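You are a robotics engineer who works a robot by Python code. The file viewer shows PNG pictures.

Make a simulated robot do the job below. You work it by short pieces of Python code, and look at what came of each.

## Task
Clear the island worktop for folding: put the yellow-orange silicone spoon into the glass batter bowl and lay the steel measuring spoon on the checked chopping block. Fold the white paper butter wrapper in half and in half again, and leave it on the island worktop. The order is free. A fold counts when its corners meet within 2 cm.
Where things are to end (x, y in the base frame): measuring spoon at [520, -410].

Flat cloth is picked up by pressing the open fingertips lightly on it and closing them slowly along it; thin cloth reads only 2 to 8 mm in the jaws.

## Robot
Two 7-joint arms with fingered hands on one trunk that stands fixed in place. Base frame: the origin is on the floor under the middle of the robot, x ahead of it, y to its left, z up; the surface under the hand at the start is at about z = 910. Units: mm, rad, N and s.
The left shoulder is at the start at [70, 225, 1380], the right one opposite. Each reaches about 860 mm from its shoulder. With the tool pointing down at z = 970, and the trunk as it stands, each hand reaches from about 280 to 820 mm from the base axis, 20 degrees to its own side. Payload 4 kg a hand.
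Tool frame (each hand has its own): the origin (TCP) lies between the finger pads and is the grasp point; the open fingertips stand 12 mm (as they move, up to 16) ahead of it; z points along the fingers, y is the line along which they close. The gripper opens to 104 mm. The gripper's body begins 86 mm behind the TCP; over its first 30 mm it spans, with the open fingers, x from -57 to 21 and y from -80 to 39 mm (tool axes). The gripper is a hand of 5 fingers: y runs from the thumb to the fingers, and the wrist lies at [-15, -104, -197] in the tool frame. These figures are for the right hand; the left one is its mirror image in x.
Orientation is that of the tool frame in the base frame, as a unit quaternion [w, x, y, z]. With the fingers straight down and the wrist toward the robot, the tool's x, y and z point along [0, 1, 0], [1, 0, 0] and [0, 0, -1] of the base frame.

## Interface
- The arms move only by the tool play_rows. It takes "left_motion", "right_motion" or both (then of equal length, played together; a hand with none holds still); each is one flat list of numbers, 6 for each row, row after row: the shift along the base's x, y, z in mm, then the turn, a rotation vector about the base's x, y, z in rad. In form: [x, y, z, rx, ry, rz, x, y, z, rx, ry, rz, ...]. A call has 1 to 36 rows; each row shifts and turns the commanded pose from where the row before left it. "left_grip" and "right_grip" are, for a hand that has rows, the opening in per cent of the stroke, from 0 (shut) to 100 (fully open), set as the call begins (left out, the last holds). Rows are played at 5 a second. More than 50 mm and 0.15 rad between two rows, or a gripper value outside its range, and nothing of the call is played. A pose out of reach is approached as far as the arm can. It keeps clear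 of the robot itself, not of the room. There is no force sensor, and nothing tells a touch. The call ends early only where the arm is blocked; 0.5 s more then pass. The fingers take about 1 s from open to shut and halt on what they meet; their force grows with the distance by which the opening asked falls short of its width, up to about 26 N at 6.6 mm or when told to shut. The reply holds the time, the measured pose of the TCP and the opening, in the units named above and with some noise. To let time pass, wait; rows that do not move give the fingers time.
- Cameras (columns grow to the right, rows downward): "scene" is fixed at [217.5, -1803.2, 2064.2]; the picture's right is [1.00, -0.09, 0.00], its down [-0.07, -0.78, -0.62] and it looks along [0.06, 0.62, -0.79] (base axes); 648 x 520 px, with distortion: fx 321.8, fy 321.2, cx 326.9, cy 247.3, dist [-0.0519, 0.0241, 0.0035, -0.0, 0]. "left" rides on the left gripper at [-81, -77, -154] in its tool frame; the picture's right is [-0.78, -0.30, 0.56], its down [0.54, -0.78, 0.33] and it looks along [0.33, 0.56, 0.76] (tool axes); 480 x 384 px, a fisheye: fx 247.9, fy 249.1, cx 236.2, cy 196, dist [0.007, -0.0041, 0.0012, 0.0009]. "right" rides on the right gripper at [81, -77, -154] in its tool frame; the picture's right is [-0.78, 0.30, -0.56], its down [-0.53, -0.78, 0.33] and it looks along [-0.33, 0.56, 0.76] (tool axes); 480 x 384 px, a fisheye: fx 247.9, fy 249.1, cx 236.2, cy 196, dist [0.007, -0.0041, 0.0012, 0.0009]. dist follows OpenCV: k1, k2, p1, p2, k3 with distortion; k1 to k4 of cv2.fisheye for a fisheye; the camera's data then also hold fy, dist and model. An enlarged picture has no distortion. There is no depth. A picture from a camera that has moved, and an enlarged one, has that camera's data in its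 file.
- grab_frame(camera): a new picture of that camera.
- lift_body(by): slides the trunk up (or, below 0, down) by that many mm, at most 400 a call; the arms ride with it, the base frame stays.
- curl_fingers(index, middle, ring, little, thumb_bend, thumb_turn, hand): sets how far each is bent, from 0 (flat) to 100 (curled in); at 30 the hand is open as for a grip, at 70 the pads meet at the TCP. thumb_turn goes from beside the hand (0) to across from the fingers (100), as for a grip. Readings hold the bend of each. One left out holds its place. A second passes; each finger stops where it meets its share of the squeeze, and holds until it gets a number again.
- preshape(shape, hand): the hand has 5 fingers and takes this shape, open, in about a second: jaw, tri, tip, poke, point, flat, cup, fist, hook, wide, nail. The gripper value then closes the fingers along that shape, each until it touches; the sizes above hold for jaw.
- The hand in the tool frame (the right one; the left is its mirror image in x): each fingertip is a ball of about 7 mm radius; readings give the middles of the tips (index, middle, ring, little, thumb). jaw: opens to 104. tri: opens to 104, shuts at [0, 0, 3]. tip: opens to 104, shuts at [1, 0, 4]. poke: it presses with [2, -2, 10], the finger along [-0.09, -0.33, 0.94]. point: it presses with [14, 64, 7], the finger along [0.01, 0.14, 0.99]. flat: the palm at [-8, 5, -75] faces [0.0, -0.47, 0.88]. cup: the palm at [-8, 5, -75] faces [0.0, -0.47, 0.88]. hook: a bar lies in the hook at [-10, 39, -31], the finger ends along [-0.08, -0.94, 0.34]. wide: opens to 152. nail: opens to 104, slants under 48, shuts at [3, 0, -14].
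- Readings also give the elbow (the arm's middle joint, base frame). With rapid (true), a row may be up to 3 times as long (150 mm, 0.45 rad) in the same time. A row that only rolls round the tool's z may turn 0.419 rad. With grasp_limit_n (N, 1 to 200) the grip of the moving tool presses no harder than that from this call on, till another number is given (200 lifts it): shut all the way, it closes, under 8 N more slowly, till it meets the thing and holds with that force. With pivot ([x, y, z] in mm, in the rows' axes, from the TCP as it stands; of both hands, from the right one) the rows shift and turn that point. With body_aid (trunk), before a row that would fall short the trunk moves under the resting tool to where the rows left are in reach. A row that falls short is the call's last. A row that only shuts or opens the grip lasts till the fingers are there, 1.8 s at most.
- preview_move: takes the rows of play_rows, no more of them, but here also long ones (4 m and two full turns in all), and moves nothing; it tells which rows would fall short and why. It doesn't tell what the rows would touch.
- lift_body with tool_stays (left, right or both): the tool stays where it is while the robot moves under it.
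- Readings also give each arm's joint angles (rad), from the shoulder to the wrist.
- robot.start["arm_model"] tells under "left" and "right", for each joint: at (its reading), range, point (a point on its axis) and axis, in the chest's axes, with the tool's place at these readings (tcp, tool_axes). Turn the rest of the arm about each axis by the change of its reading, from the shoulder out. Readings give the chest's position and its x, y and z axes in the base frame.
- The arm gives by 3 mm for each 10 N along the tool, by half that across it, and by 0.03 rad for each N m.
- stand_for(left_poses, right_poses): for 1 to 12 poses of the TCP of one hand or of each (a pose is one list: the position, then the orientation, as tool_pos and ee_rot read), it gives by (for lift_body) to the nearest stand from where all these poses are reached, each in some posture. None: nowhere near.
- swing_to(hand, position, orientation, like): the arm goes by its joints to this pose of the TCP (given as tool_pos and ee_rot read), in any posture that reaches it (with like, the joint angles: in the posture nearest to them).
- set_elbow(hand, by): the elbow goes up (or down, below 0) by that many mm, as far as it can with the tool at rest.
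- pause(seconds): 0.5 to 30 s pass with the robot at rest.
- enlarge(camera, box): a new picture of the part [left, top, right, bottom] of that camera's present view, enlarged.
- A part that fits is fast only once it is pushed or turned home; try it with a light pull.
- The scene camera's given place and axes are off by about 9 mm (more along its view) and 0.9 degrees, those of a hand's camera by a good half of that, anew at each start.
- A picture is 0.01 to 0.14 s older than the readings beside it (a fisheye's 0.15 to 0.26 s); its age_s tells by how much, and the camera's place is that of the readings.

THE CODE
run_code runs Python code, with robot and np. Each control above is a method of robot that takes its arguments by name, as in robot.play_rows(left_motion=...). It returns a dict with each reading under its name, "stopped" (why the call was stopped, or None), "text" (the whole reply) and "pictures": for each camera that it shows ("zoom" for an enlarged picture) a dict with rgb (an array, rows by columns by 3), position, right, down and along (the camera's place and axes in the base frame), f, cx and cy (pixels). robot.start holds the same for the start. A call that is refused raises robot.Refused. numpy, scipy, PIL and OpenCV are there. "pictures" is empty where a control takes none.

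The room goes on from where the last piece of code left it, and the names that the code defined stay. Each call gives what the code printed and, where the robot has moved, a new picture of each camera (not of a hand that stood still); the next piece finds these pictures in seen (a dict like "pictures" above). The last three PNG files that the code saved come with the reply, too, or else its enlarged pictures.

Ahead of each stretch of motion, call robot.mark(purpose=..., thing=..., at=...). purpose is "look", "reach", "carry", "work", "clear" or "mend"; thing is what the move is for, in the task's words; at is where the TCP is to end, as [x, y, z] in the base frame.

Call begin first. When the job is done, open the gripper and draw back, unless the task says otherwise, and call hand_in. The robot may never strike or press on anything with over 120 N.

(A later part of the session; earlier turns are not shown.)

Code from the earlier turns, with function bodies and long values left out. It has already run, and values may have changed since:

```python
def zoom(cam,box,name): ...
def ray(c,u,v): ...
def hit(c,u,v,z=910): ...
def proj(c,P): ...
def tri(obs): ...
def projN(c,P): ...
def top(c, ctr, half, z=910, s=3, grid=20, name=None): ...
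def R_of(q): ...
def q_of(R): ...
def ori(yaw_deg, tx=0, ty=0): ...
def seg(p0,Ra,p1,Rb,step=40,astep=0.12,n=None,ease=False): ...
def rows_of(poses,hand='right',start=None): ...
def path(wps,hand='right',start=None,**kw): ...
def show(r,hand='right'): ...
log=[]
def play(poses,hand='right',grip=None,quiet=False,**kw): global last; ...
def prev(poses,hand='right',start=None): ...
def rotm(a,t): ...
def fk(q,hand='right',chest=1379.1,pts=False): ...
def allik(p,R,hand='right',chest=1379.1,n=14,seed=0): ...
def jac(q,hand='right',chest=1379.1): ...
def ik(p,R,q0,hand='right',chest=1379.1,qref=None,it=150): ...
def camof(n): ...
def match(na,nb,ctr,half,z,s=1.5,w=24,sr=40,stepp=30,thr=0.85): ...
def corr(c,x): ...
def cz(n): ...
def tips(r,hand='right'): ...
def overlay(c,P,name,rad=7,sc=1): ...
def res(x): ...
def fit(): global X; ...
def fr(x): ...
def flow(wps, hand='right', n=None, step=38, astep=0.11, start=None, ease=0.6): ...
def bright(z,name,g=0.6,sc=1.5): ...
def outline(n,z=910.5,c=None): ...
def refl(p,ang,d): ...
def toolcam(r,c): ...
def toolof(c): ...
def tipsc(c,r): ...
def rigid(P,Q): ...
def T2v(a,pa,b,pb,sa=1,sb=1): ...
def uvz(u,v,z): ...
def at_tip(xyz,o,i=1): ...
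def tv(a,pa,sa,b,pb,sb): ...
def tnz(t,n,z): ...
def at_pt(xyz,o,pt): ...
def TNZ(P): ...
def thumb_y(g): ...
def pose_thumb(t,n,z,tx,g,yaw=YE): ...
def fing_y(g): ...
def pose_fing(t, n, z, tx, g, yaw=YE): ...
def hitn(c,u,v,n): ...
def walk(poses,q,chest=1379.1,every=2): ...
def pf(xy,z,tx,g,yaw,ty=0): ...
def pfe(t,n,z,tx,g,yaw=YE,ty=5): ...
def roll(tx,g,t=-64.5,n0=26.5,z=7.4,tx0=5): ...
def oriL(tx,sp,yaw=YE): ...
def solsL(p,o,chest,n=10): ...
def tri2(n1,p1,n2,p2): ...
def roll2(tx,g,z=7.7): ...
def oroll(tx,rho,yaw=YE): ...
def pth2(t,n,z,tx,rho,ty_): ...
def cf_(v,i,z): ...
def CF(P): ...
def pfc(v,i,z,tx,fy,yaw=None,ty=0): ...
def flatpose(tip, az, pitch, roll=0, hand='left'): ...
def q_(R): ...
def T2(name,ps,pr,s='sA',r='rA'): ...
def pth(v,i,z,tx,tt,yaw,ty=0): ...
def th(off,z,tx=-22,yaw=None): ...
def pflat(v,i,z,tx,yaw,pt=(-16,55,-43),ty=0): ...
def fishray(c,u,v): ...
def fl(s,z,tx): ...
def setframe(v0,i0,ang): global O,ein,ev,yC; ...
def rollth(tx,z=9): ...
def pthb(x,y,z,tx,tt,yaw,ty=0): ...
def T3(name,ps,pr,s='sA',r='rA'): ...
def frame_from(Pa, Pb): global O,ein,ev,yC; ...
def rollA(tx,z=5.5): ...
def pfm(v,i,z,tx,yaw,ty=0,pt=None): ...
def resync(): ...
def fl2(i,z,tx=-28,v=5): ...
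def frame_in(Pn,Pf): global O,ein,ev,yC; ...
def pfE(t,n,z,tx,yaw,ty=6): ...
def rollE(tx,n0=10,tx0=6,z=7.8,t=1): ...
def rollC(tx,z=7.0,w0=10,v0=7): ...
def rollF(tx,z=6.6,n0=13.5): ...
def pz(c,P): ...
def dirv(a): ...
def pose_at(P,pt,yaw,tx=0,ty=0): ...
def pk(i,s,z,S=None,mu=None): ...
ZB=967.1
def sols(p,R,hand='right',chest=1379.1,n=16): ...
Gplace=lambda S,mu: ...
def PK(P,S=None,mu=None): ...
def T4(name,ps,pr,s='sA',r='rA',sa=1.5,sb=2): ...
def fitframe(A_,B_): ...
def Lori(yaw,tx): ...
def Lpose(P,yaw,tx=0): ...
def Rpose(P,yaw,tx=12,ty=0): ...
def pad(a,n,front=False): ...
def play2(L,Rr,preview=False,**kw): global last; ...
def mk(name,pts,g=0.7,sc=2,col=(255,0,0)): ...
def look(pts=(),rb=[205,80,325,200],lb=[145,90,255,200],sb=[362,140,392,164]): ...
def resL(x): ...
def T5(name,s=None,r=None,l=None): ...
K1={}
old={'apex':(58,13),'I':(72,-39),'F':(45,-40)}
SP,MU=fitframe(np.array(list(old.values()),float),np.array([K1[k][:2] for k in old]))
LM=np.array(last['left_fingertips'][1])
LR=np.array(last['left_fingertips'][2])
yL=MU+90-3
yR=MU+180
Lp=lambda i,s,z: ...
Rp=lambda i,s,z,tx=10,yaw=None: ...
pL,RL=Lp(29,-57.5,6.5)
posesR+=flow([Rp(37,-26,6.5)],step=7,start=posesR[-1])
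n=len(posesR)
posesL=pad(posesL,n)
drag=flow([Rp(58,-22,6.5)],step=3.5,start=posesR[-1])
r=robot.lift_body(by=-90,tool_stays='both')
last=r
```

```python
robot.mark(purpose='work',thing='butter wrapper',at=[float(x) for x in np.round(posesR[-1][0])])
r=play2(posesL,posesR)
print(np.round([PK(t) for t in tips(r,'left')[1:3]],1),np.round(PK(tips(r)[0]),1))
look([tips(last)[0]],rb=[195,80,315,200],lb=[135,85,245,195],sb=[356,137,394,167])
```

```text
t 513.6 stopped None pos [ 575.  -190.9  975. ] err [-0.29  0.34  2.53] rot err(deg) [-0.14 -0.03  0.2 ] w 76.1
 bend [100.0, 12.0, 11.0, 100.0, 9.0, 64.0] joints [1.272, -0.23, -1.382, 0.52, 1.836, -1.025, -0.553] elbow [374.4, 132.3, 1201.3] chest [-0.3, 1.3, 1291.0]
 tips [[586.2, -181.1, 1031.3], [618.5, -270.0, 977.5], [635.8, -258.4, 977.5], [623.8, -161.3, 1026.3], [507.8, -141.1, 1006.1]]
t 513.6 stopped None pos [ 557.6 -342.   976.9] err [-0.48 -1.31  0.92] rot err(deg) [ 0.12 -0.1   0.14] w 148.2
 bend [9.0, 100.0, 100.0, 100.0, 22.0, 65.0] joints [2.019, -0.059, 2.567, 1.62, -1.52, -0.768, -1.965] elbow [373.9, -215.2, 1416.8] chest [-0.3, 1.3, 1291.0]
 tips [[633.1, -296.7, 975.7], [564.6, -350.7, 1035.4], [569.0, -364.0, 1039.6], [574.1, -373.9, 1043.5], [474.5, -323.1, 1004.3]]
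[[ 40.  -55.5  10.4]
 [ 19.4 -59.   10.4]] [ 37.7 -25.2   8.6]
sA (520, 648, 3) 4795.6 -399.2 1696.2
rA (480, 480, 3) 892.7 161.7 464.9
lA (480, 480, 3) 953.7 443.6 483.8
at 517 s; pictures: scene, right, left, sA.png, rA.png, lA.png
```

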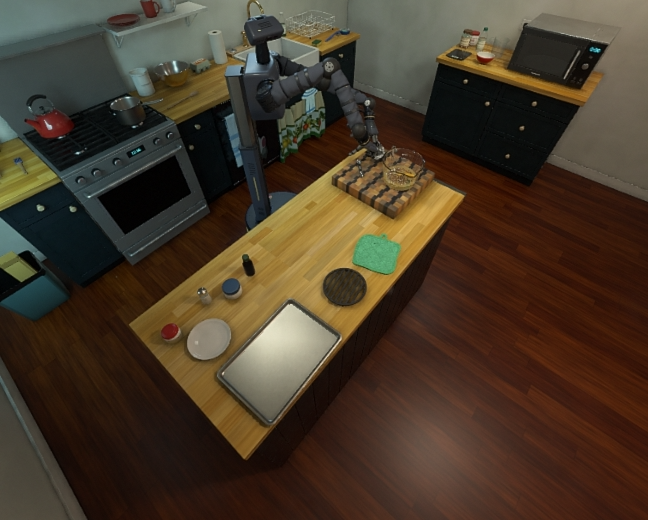

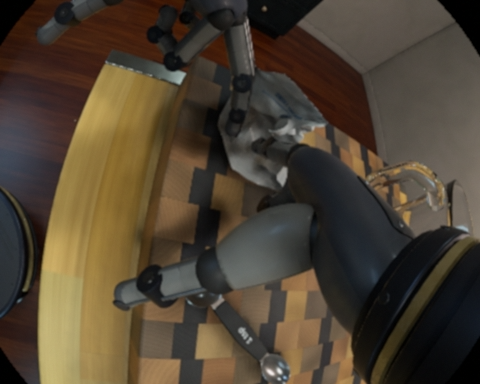

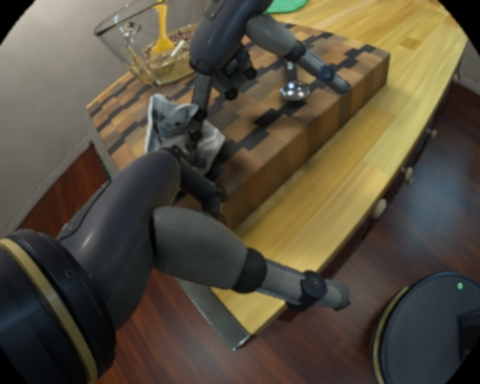

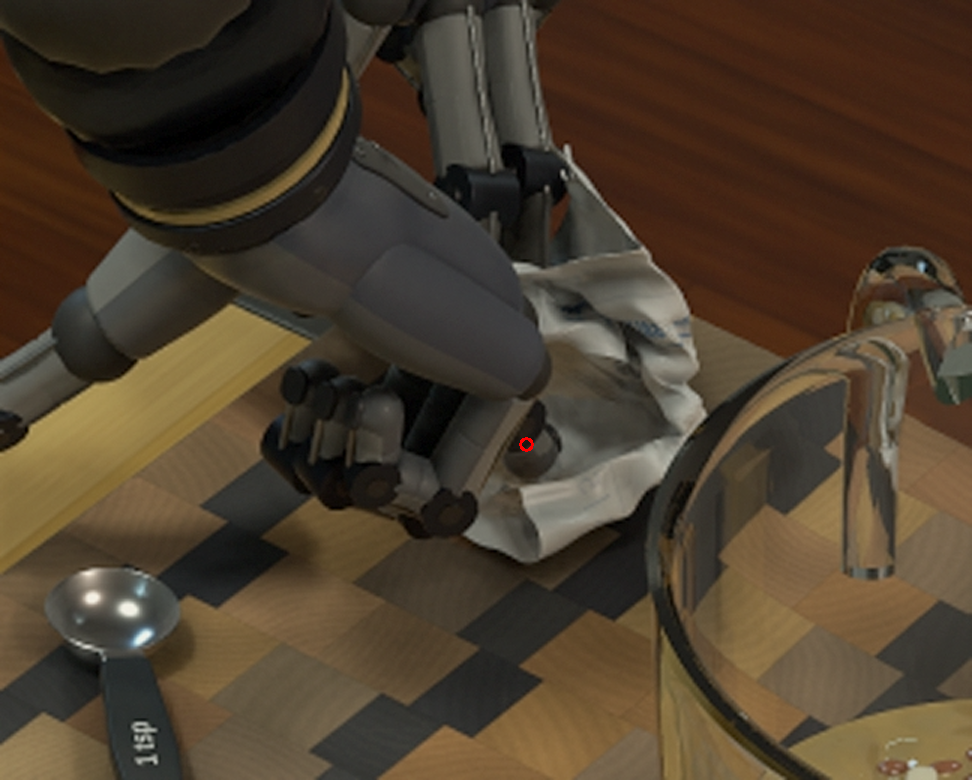

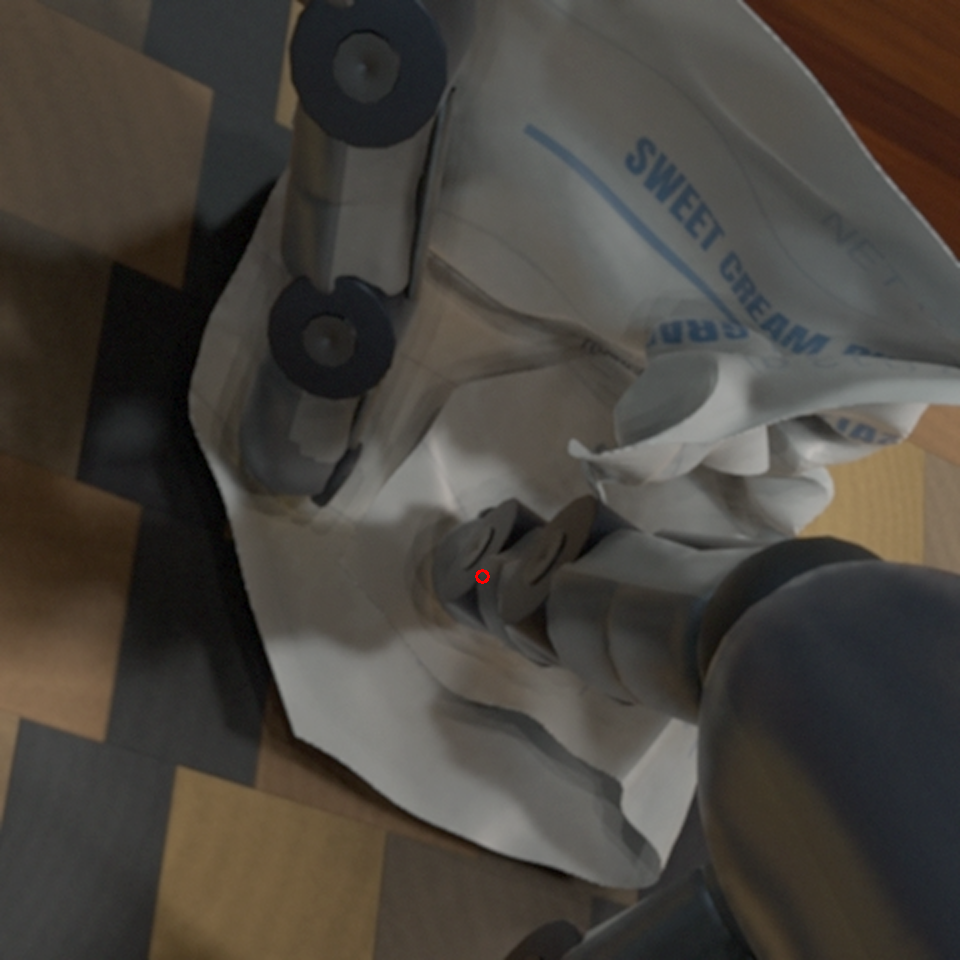

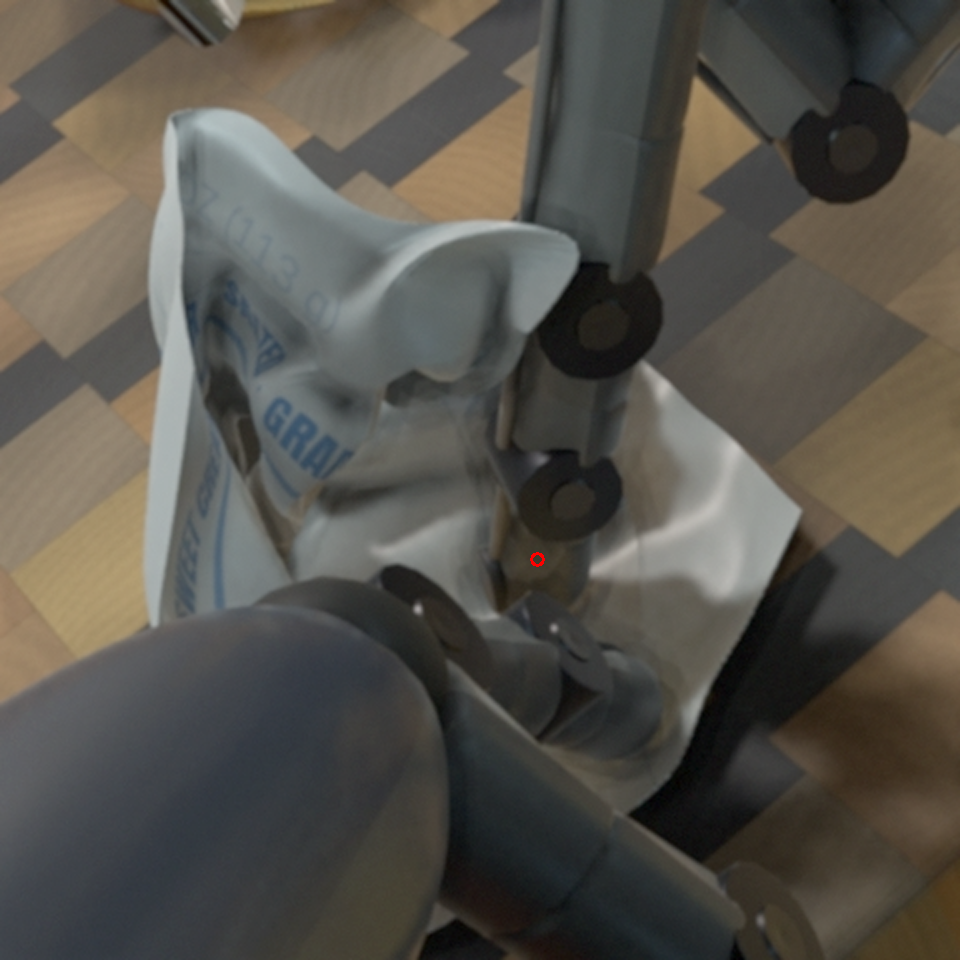

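```python
robot.mark(purpose='work',thing='butter wrapper',at=[float(x) for x in np.round(drag[-1][0])])
r=play(drag)
print(np.round([PK(t) for t in tips(r,'left')[1:3]],1),np.round(PK(tips(r)[0]),1))
look([tips(last)[0]],rb=[195,70,315,190],lb=[135,85,245,195],sb=[356,137,394,167])
```

```text
t 520.5 stopped None pos [ 541.3 -353.4  977.2] err [ 0.7  -0.41  1.22] rot err(deg) [ 0.18 -0.    0.14] w 149.2
 bend [7.0, 100.0, 100.0, 100.0, 22.0, 65.0] joints [2.033, -0.038, 2.553, 1.672, -1.496, -0.782, -2.037] elbow [373.1, -225.6, 1423.6] chest [0.1, 1.4, 1291.0]
 tips [[618.4, -306.6, 977.1], [548.4, -362.1, 1035.7], [552.8, -375.5, 1039.8], [557.9, -385.4, 1043.8], [458.3, -334.5, 1004.7]]
[[ 40.4 -55.4  10.2]
 [ 19.9 -58.9  10.2]] [ 55.3 -22.2  10. ]
sA (520, 648, 3) 4795.6 -399.2 1696.2
rA (480, 480, 3) 871.6 162.4 500.6
lA (480, 480, 3) 953.7 443.6 483.8
at 521 s; pictures: scene, right, sA.png, rA.png, lA.png
```

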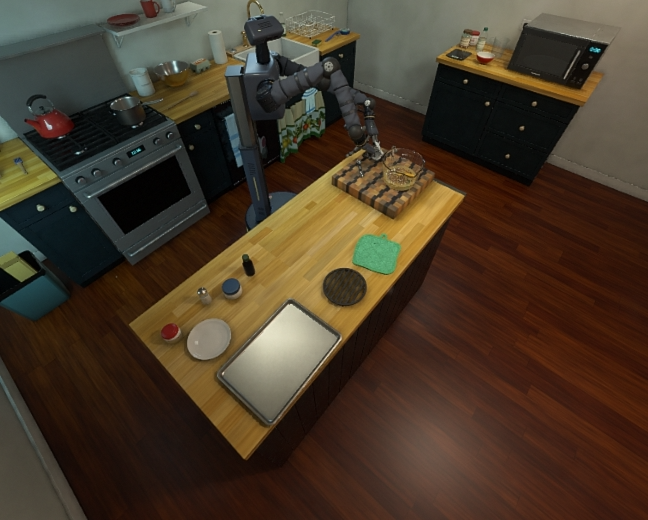

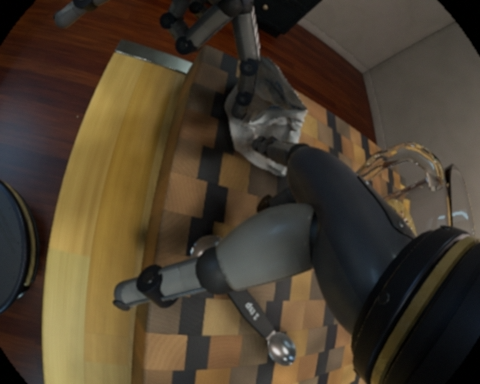

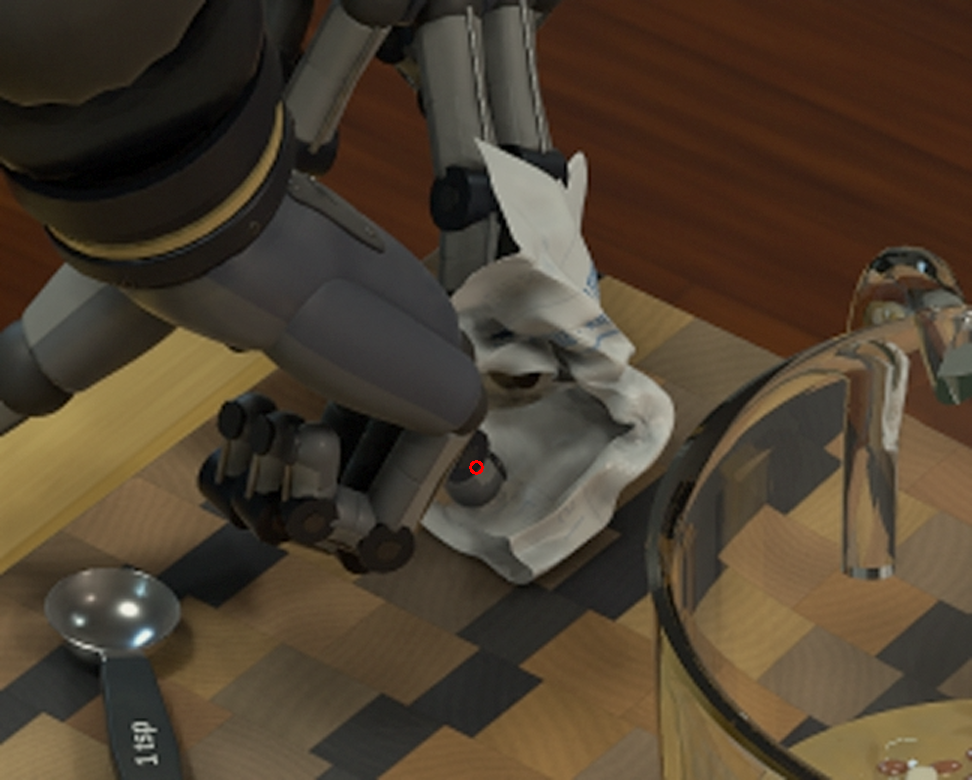

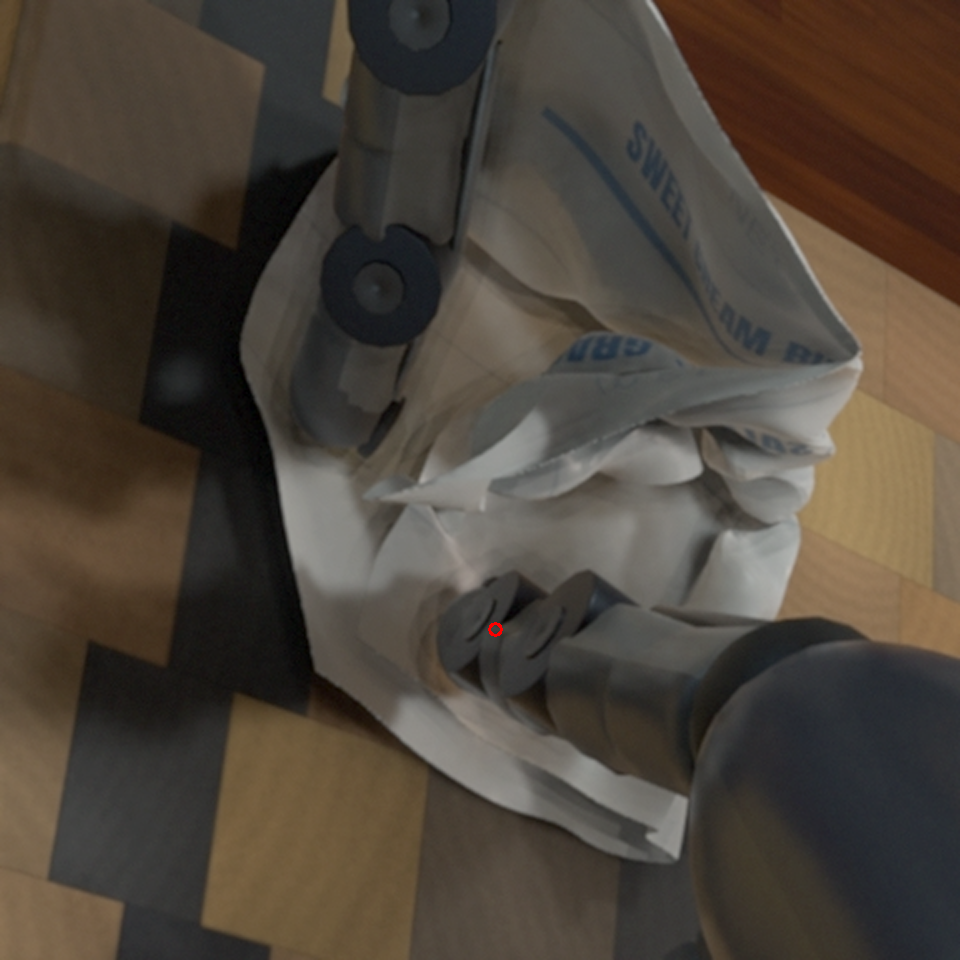

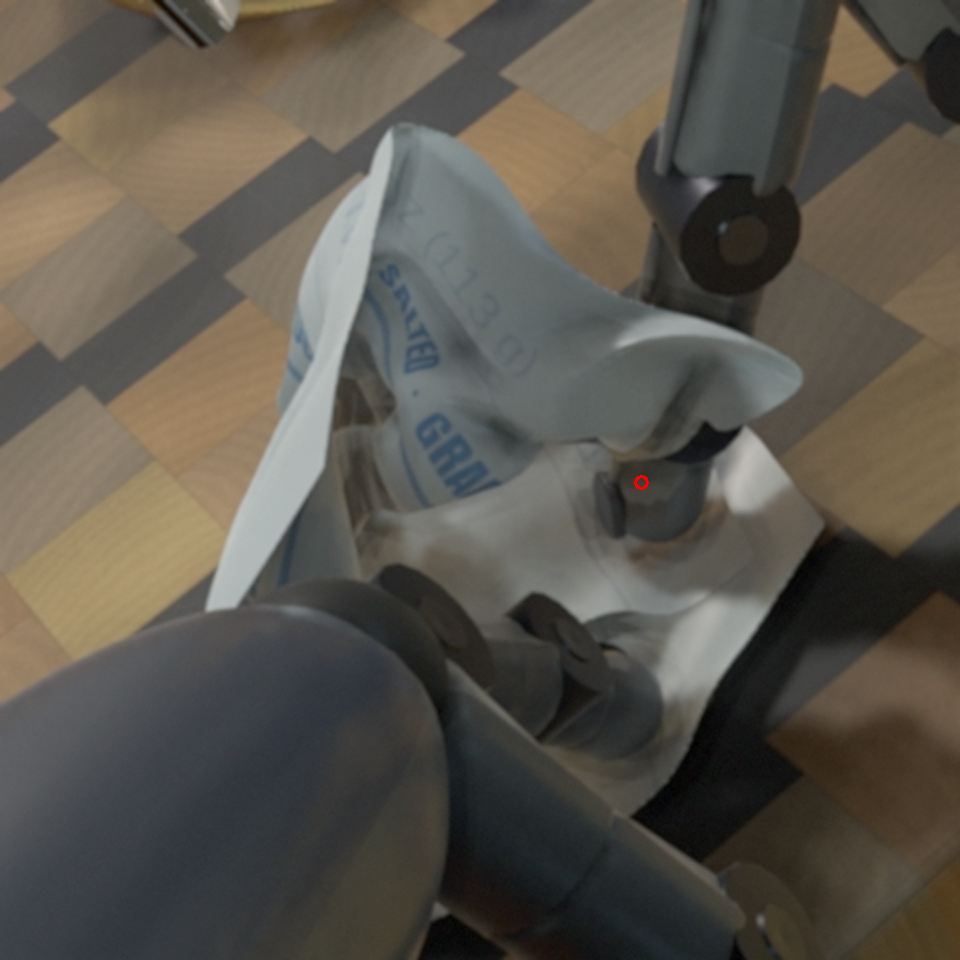

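```python
K2={}
K2['F']=T5('F',None,(357,635),(752,558))
K2['I']=T5('I',None,(316,672),(823,523))
K2['apex']=T5('apex',(524,584),(678,860),None)
K2['strip']=T5('strip',(510,538),(645,835),None)
K2['A']=T5('A',None,(363,497),(802,378))
K2['N']=T5('N',(475,139),None,(324,468))
K2['rc']=T5('rc',(520,255),(860,358),(400,124))
K2['bulge']=T5('root bulge',(672,415),(797,540),None)
K2['notch']=T5('notch',(632,352),(830,452),None)
print(np.linalg.norm(K2['F']-K2['I']))
zs=zoom('scene',[372,146,388,162],'sB'); bright(zs,'sB',0.7,1.5)
zr=zoom('right',[250,95,320,165],'rB'); bright(zr,'rB',0.6,2)
```

```text
F [ 604.4 -297.5  969.8] pk [ 64.2 -36.4   2.7] [0.2 0.2]
I [ 593.6 -298.8  972.9] pk [ 74.6 -39.6   5.8] [0.1 0.1]
apex [ 624.9 -346.4  973.2] pk [65.7 16.6  6.1] [2.2 2.2]
strip [ 620.  -339.2  979.4] pk [67.2  8.1 12.3] [0.5 0.5]
A [ 585.  -287.8 1007.2] pk [ 77.9 -53.2  40.1] [0.1 0.1]
N [ 621.  -254.2 1035.7] pk [ 31.2 -69.   68.6] [0.1 0.1]
rc [ 623.  -304.1 1036.7] pk [ 50.  -22.7  69.6] [0.7 1.  0.4]
root bulge [ 661.  -317.6  994.1] pk [20.9  5.3 27. ] [3.3 3.3]
notch [ 651.7 -310.5 1009.9] pk [26.5 -5.  42.8] [1.2 1.2]
11.299132208687395
sB (520, 648, 3) 4795.6 -473.6 1665.5
rB (480, 480, 3) 1492.2 -80.2 667.0
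at 521 s; pictures: sB.png, rB.png
```

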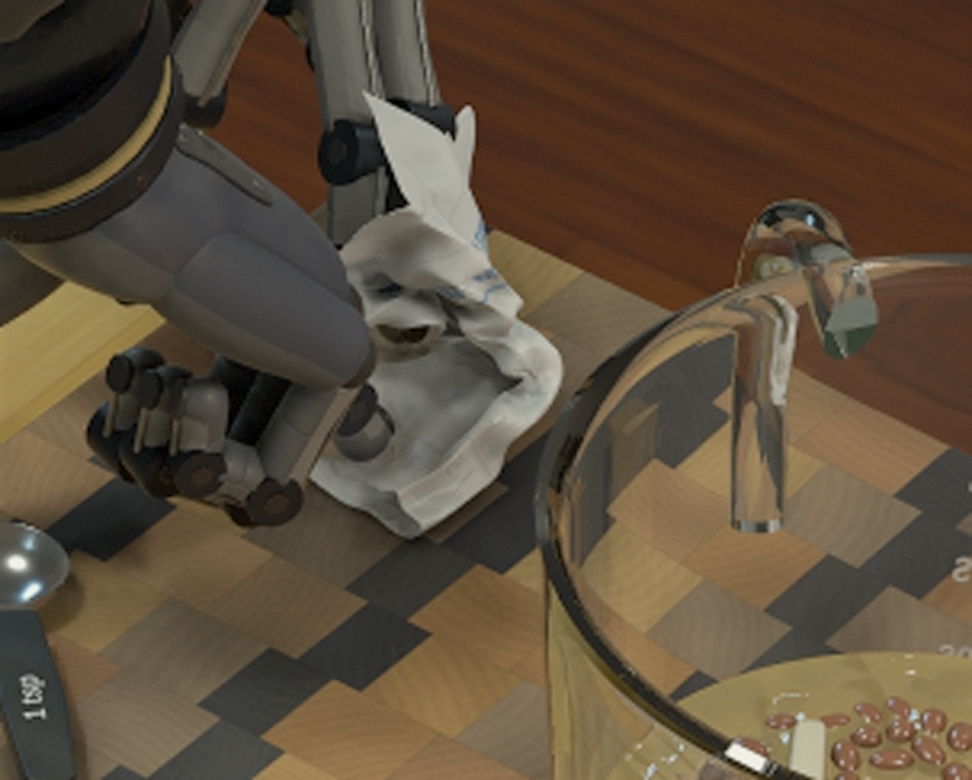

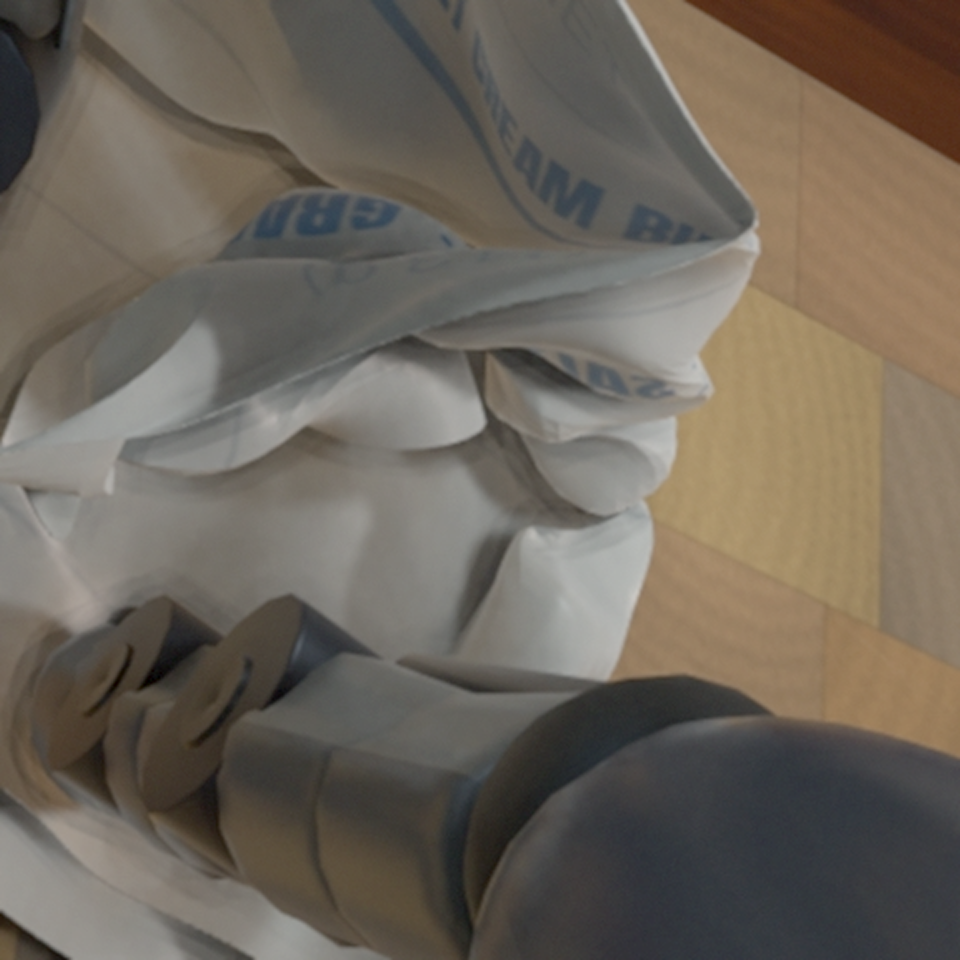

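```python
ps=flow([Rp(60.5,-16.5,6.5)],step=2.5)
robot.mark(purpose='work',thing='butter wrapper',at=[float(x) for x in np.round(ps[-1][0])])
r=play(ps)
print(np.round([PK(t) for t in tips(r,'left')[1:3]],1),np.round(PK(tips(r)[0]),1))
look([tips(last)[0]],rb=[195,70,315,190],lb=[135,85,245,195],sb=[364,141,390,162])
```

```text
t 521.6 stopped None pos [ 541.2 -359.7  976.9] err [ 0.61 -0.67  0.92] rot err(deg) [ 0.23 -0.16  0.3 ] w 148.9
 bend [7.0, 100.0, 100.0, 100.0, 22.0, 65.0] joints [2.028, -0.026, 2.545, 1.66, -1.504, -0.794, -2.037] elbow [375.0, -229.1, 1420.2] chest [-0.1, 1.3, 1291.0]
 tips [[616.5, -314.4, 976.8], [548.1, -368.4, 1035.4], [552.6, -381.8, 1039.6], [557.7, -391.7, 1043.5], [458.1, -341.0, 1004.2]]
[[ 40.5 -55.5  10.2]
 [ 20.  -58.9  10.2]] [ 60.1 -16.    9.7]
sA (520, 648, 3) 4795.6 -428.7 1703.9
rA (480, 480, 3) 871.6 162.4 500.6
lA (480, 480, 3) 953.7 443.6 483.8
at 522 s; pictures: scene, right, sA.png, rA.png, lA.png
```

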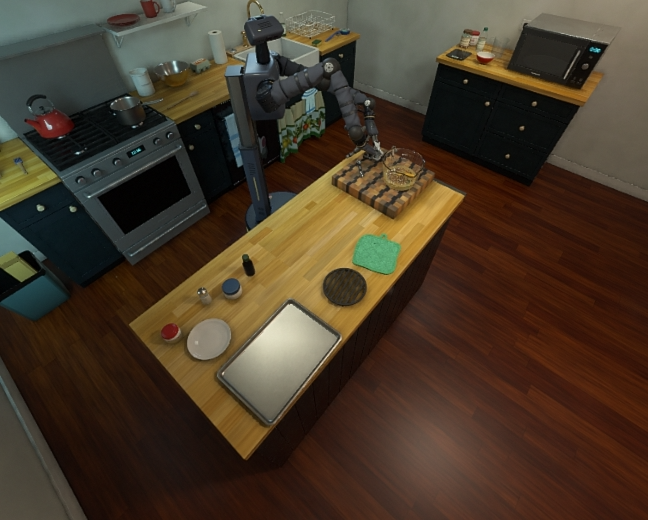

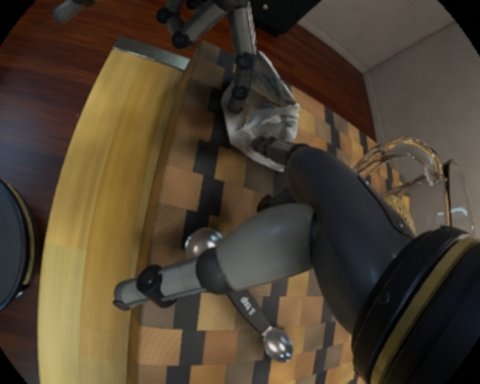

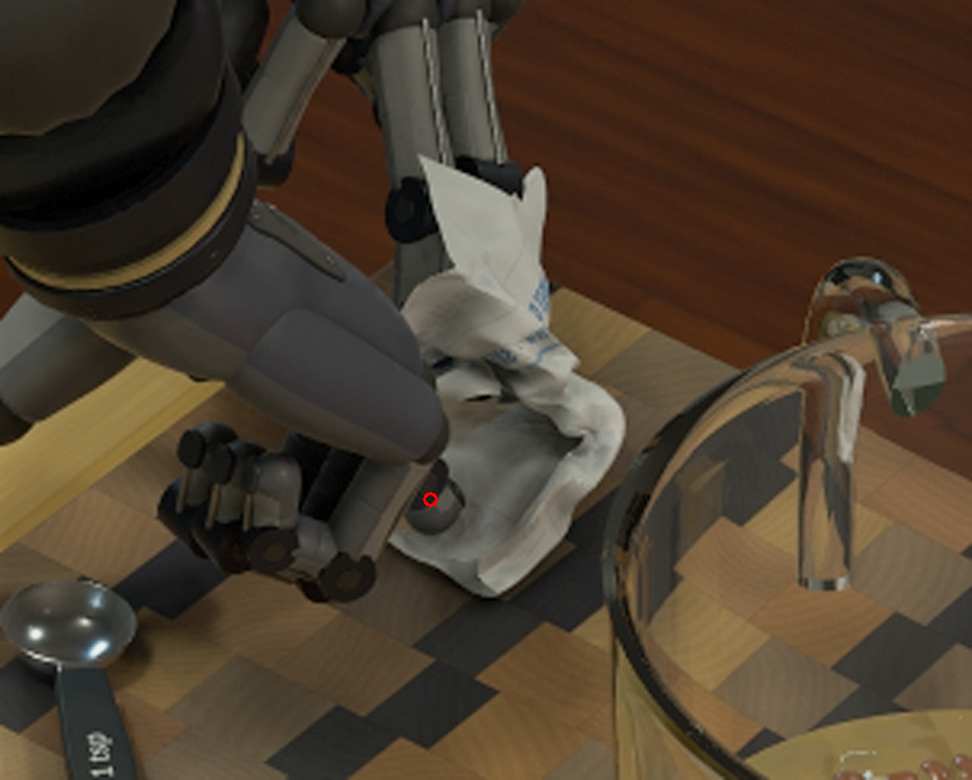

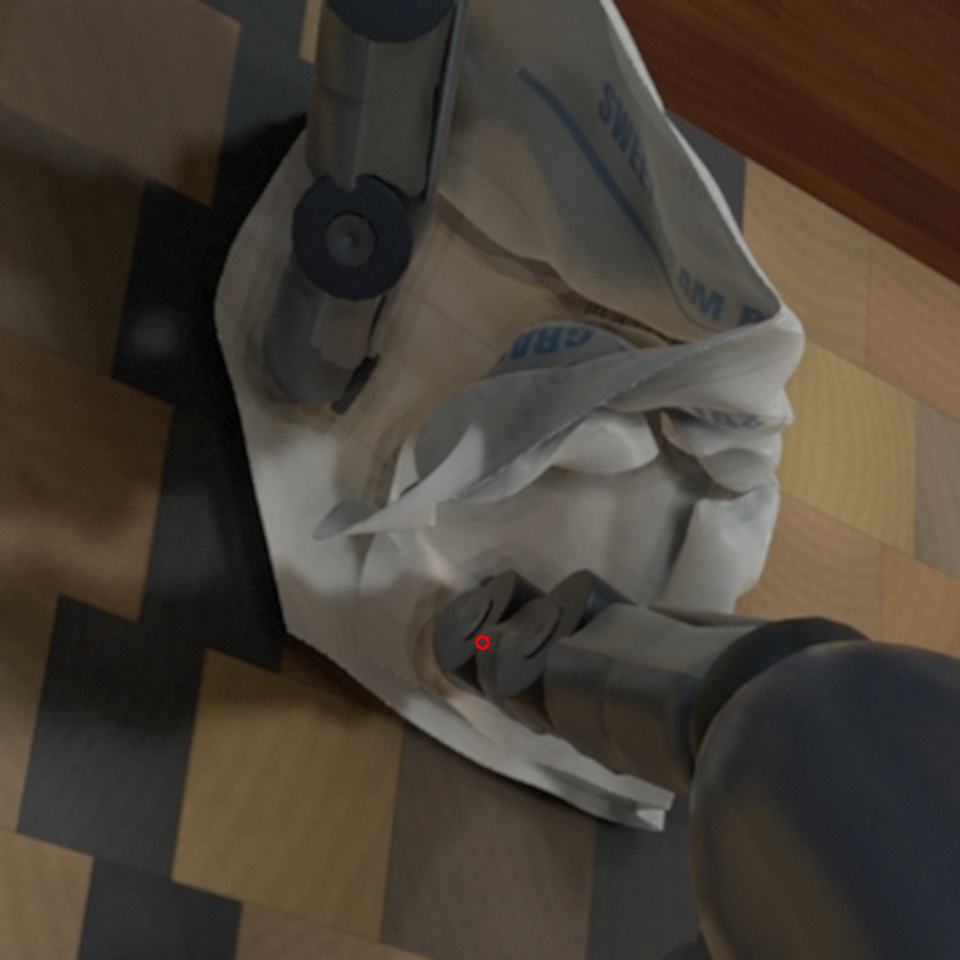

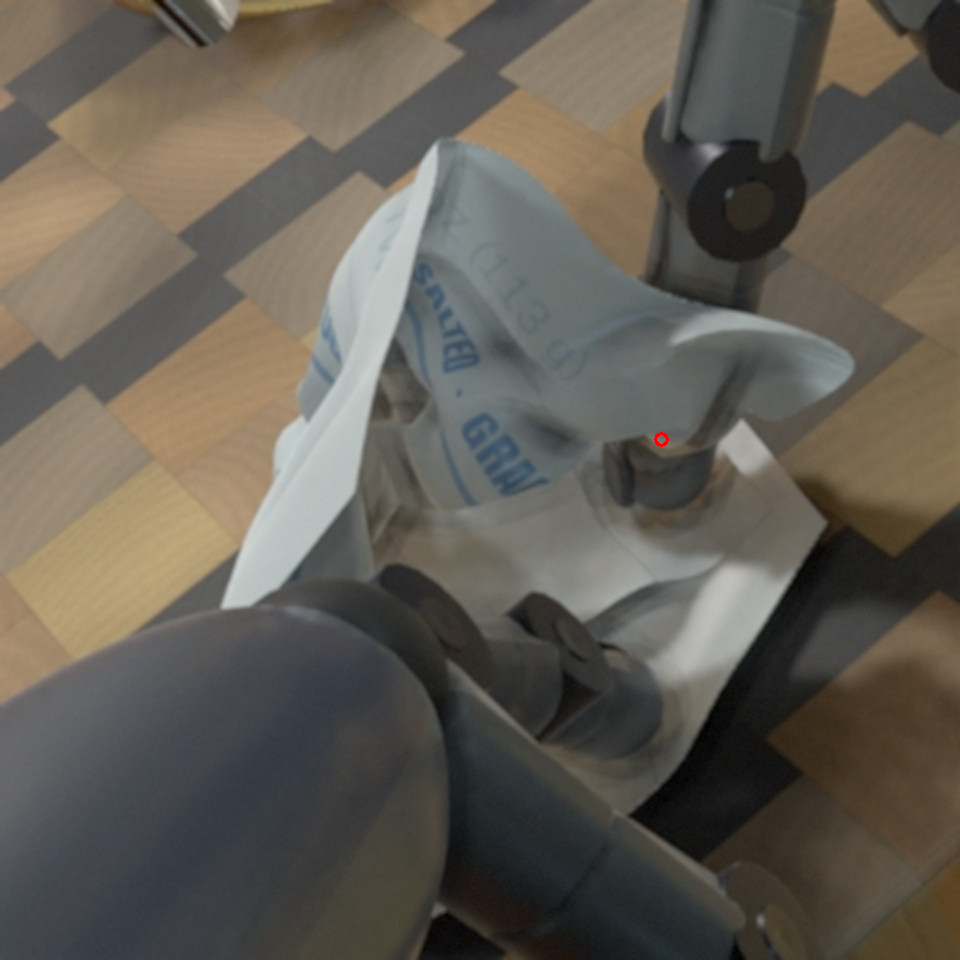

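```python
K2={}
K2['F']=T5('F',None,(352,655),(773,512))
K2['I']=T5('I',None,(286,632),(828,523))
K2['apex']=T5('apex',(492,597),(665,828),None)
K2['A']=T5('A',None,(313,540),(853,368))
K2['N']=T5('N',(420,156),None,(355,492))
K2['rc']=T5('rc',(455,272),(778,315),(440,140))
K2['Btab']=T5('B',None,(437,522),(745,412))
for px in [(720,570),(660,583),(590,615),(550,490),(420,515)]:
    print('left',px,[np.round(PK(hit(cz('lA'),px[0]/2,px[1]/2,ZB+z))[:2]).tolist() for z in (3,10,20,30)])
for px in [(358,570),(385,490),(402,445),(500,360)]:
    print('right',px,[np.round(PK(hit(cz('rA'),px[0]/2,px[1]/2,ZB+z))[:2]).tolist() for z in (3,10,20,30)])
T5('ridge1',(580,435),(697,498),None); T5('bulge',(622,415),(779,480),None); T5('kink',(572,525),(738,598),None);T5('ridge2',(480,560),(672,795),None)
```

```text
F [ 603.  -306.4  968.9] pk [ 69.2 -28.8   1.8] [0.6 0.6]
I [ 593.8 -299.9  972.1] pk [ 74.9 -38.5   5. ] [0.7 0.7]
apex [ 626.9 -349.   974. ] pk [65.  19.9  6.9] [1.6 1.6]
A [ 581.8 -295.5 1001. ] pk [ 84.  -47.5  33.9] [0.6 0.6]
N [ 618.8 -252.8 1033.4] pk [ 32.7 -71.1  66.3] [0.1 0.1]
rc [ 618.8 -303.1 1034.8] pk [ 53.5 -25.3  67.7] [1.  1.3 0.6]
B [ 599.4 -299.4  995.7] pk [ 69.5 -36.7  28.6] [3.1 3.1]
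left (720, 570) [[60.0, -36.0], [60.0, -44.0], [60.0, -54.0], [60.0, -64.0]]
left (660, 583) [[52.0, -34.0], [52.0, -41.0], [53.0, -51.0], [54.0, -62.0]]
left (590, 615) [[41.0, -33.0], [42.0, -41.0], [43.0, -51.0], [45.0, -62.0]]
left (550, 490) [[43.0, -7.0], [43.0, -16.0], [45.0, -28.0], [46.0, -40.0]]
left (420, 515) [[24.0, 0.0], [25.0, -8.0], [28.0, -21.0], [30.0, -33.0]]
right (358, 570) [[58.0, -33.0], [64.0, -35.0], [72.0, -38.0], [80.0, -40.0]]
right (385, 490) [[45.0, -35.0], [51.0, -37.0], [60.0, -39.0], [69.0, -42.0]]
right (402, 445) [[37.0, -36.0], [44.0, -38.0], [53.0, -40.0], [62.0, -43.0]]
right (500, 360) [[14.0, -30.0], [21.0, -32.0], [32.0, -34.0], [42.0, -37.0]]
ridge1 [ 651.2 -313.4  990.8] pk [28.1 -2.6 23.7] [1.8 1.8]
bulge [ 659.7 -317.   997.7] pk [21.9  4.2 30.6] [2.6 2.6]
kink [ 650.8 -329.6  981.6] pk [35.2 12.  14.5] [3.7 3.7]
ridge2 [ 623.7 -344.7  981.8] pk [66.1 14.6 14.7] [1.5 1.5]
at 522 s; pictures: none, as the robot has not moved
```

```python
ps=flow([Lp(29.5,-55,14),Lp(32,-43,17),Lp(34.5,-30.5,15),Lp(35,-28.5,6.5)],'left',step=6)
print(len(ps)); pv=prev(ps,'left')
if 'every row' in pv['text']:
    robot.mark(purpose='work',thing='butter wrapper',at=[float(x) for x in np.round(ps[-1][0])])
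    r=play(ps,'left')
    print(np.round([PK(t) for t in tips(r,'left')[1:3]],1),np.round(PK(tips(r)[0]),1))
    look([tips(last,'left')[1]],rb=[195,70,315,190],lb=[135,95,245,205],sb=[364,141,390,162])
```

```text
10
left hand would fall short: row 6, 7, 9 (row 6: the arm would meet the robot's body; short by 4.0 mm and 0.0 rad; the last pose is in reach with the trunk moved by -100.0 mm; with body_aid the robot looks for a place from which the rows are in reach)
left fingertips at the last pose, as now bent (base frame): [[592.0, -211.0, 1030.0], [625.0, -300.0, 976.0], [642.0, -288.0, 975.0], [630.0, -191.0, 1024.0], [515.0, -170.0, 1005.0]]
at 522 s; pictures: scene
```

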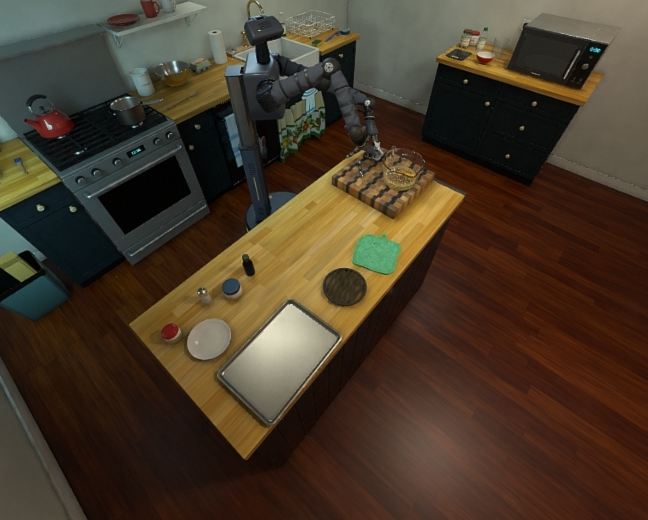

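```python
Lq=lambda i,s,z,yaw,tx=0: Lpose(pk(i,s,z),yaw,tx)
for yy in [-58,-52]:
    ps=flow([Lq(29.5,-55,14,yL+2),Lq(32,-43,17,(yL+yy)/2,-1),Lq(34.5,-29.5,15,yy,-2),Lq(35,-27.5,6.5,yy,-2)],'left',step=6)
    print(len(ps)); pv=prev(ps,'left')
    p,R=ps[-1]; print(np.round([PK(p+R.apply(LM)),PK(p+R.apply(LR))],1))
    if 'every row' in pv['text']: break
```

```text
12
every row is in reach
left fingertips at the last pose, as now bent (base frame): [[577.0, -219.0, 1026.0], [627.0, -303.0, 975.0], [642.0, -287.0, 974.0], [611.0, -193.0, 1021.0], [494.0, -195.0, 999.0]]
[[ 45.7 -24.1   6.5]
 [ 24.3 -30.9   6.5]]
at 522 s; pictures: scene
```

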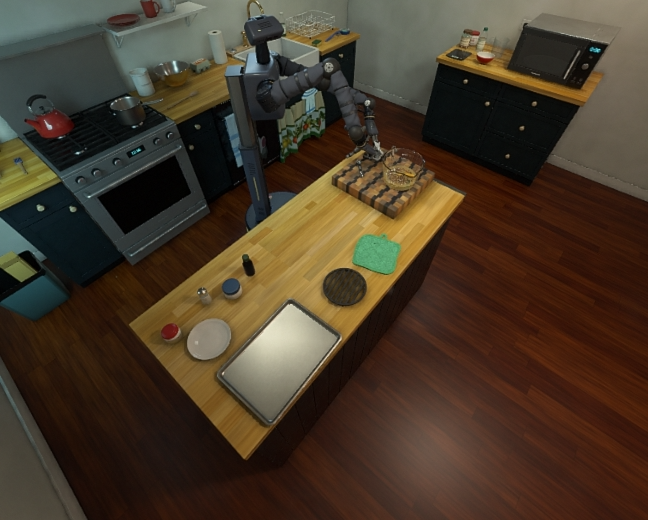

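```python
yy=-58
ps=flow([Lq(29.5,-55,14,yL+2),Lq(32,-44,17,(yL+yy)/2,-1),Lq(33.5,-32,15,yy,-2),Lq(34,-30,6.5,yy,-2)],'left',step=6)
robot.mark(purpose='work',thing='butter wrapper',at=[float(x) for x in np.round(ps[-1][0])])
r=play(ps,'left')
print(np.round([PK(t) for t in tips(r,'left')[1:3]],1),np.round(PK(tips(r)[0]),1))
look([tips(last,'left')[1]],rb=[195,70,315,190],lb=[135,95,245,205],sb=[364,141,390,162])
```

```text
t 524.3 stopped None pos [ 569.9 -231.7  971.3] err [ 0.26 -2.33  1.99] rot err(deg) [-0.25 -0.39  0.32] w 76.1
 bend [100.0, 12.0, 12.0, 100.0, 9.0, 64.0] joints [1.276, -0.209, -1.501, 0.696, 1.747, -0.798, -0.204] elbow [374.3, 134.6, 1197.5] chest [0.2, 1.1, 1287.1]
 tips [[577.4, -218.4, 1027.4], [627.3, -301.2, 977.5], [642.4, -285.2, 976.4], [610.8, -192.0, 1022.7], [493.7, -194.5, 999.1]]
[[ 44.8 -23.5  10.4]
 [ 24.5 -31.9   9.3]] [ 59.6 -15.6   8.9]
sA (520, 648, 3) 4795.6 -428.7 1703.9
rA (480, 480, 3) 871.6 162.4 500.6
lA (480, 480, 3) 966.6 443.6 441.8
at 524 s; pictures: scene, left, sA.png, rA.png, lA.png
```

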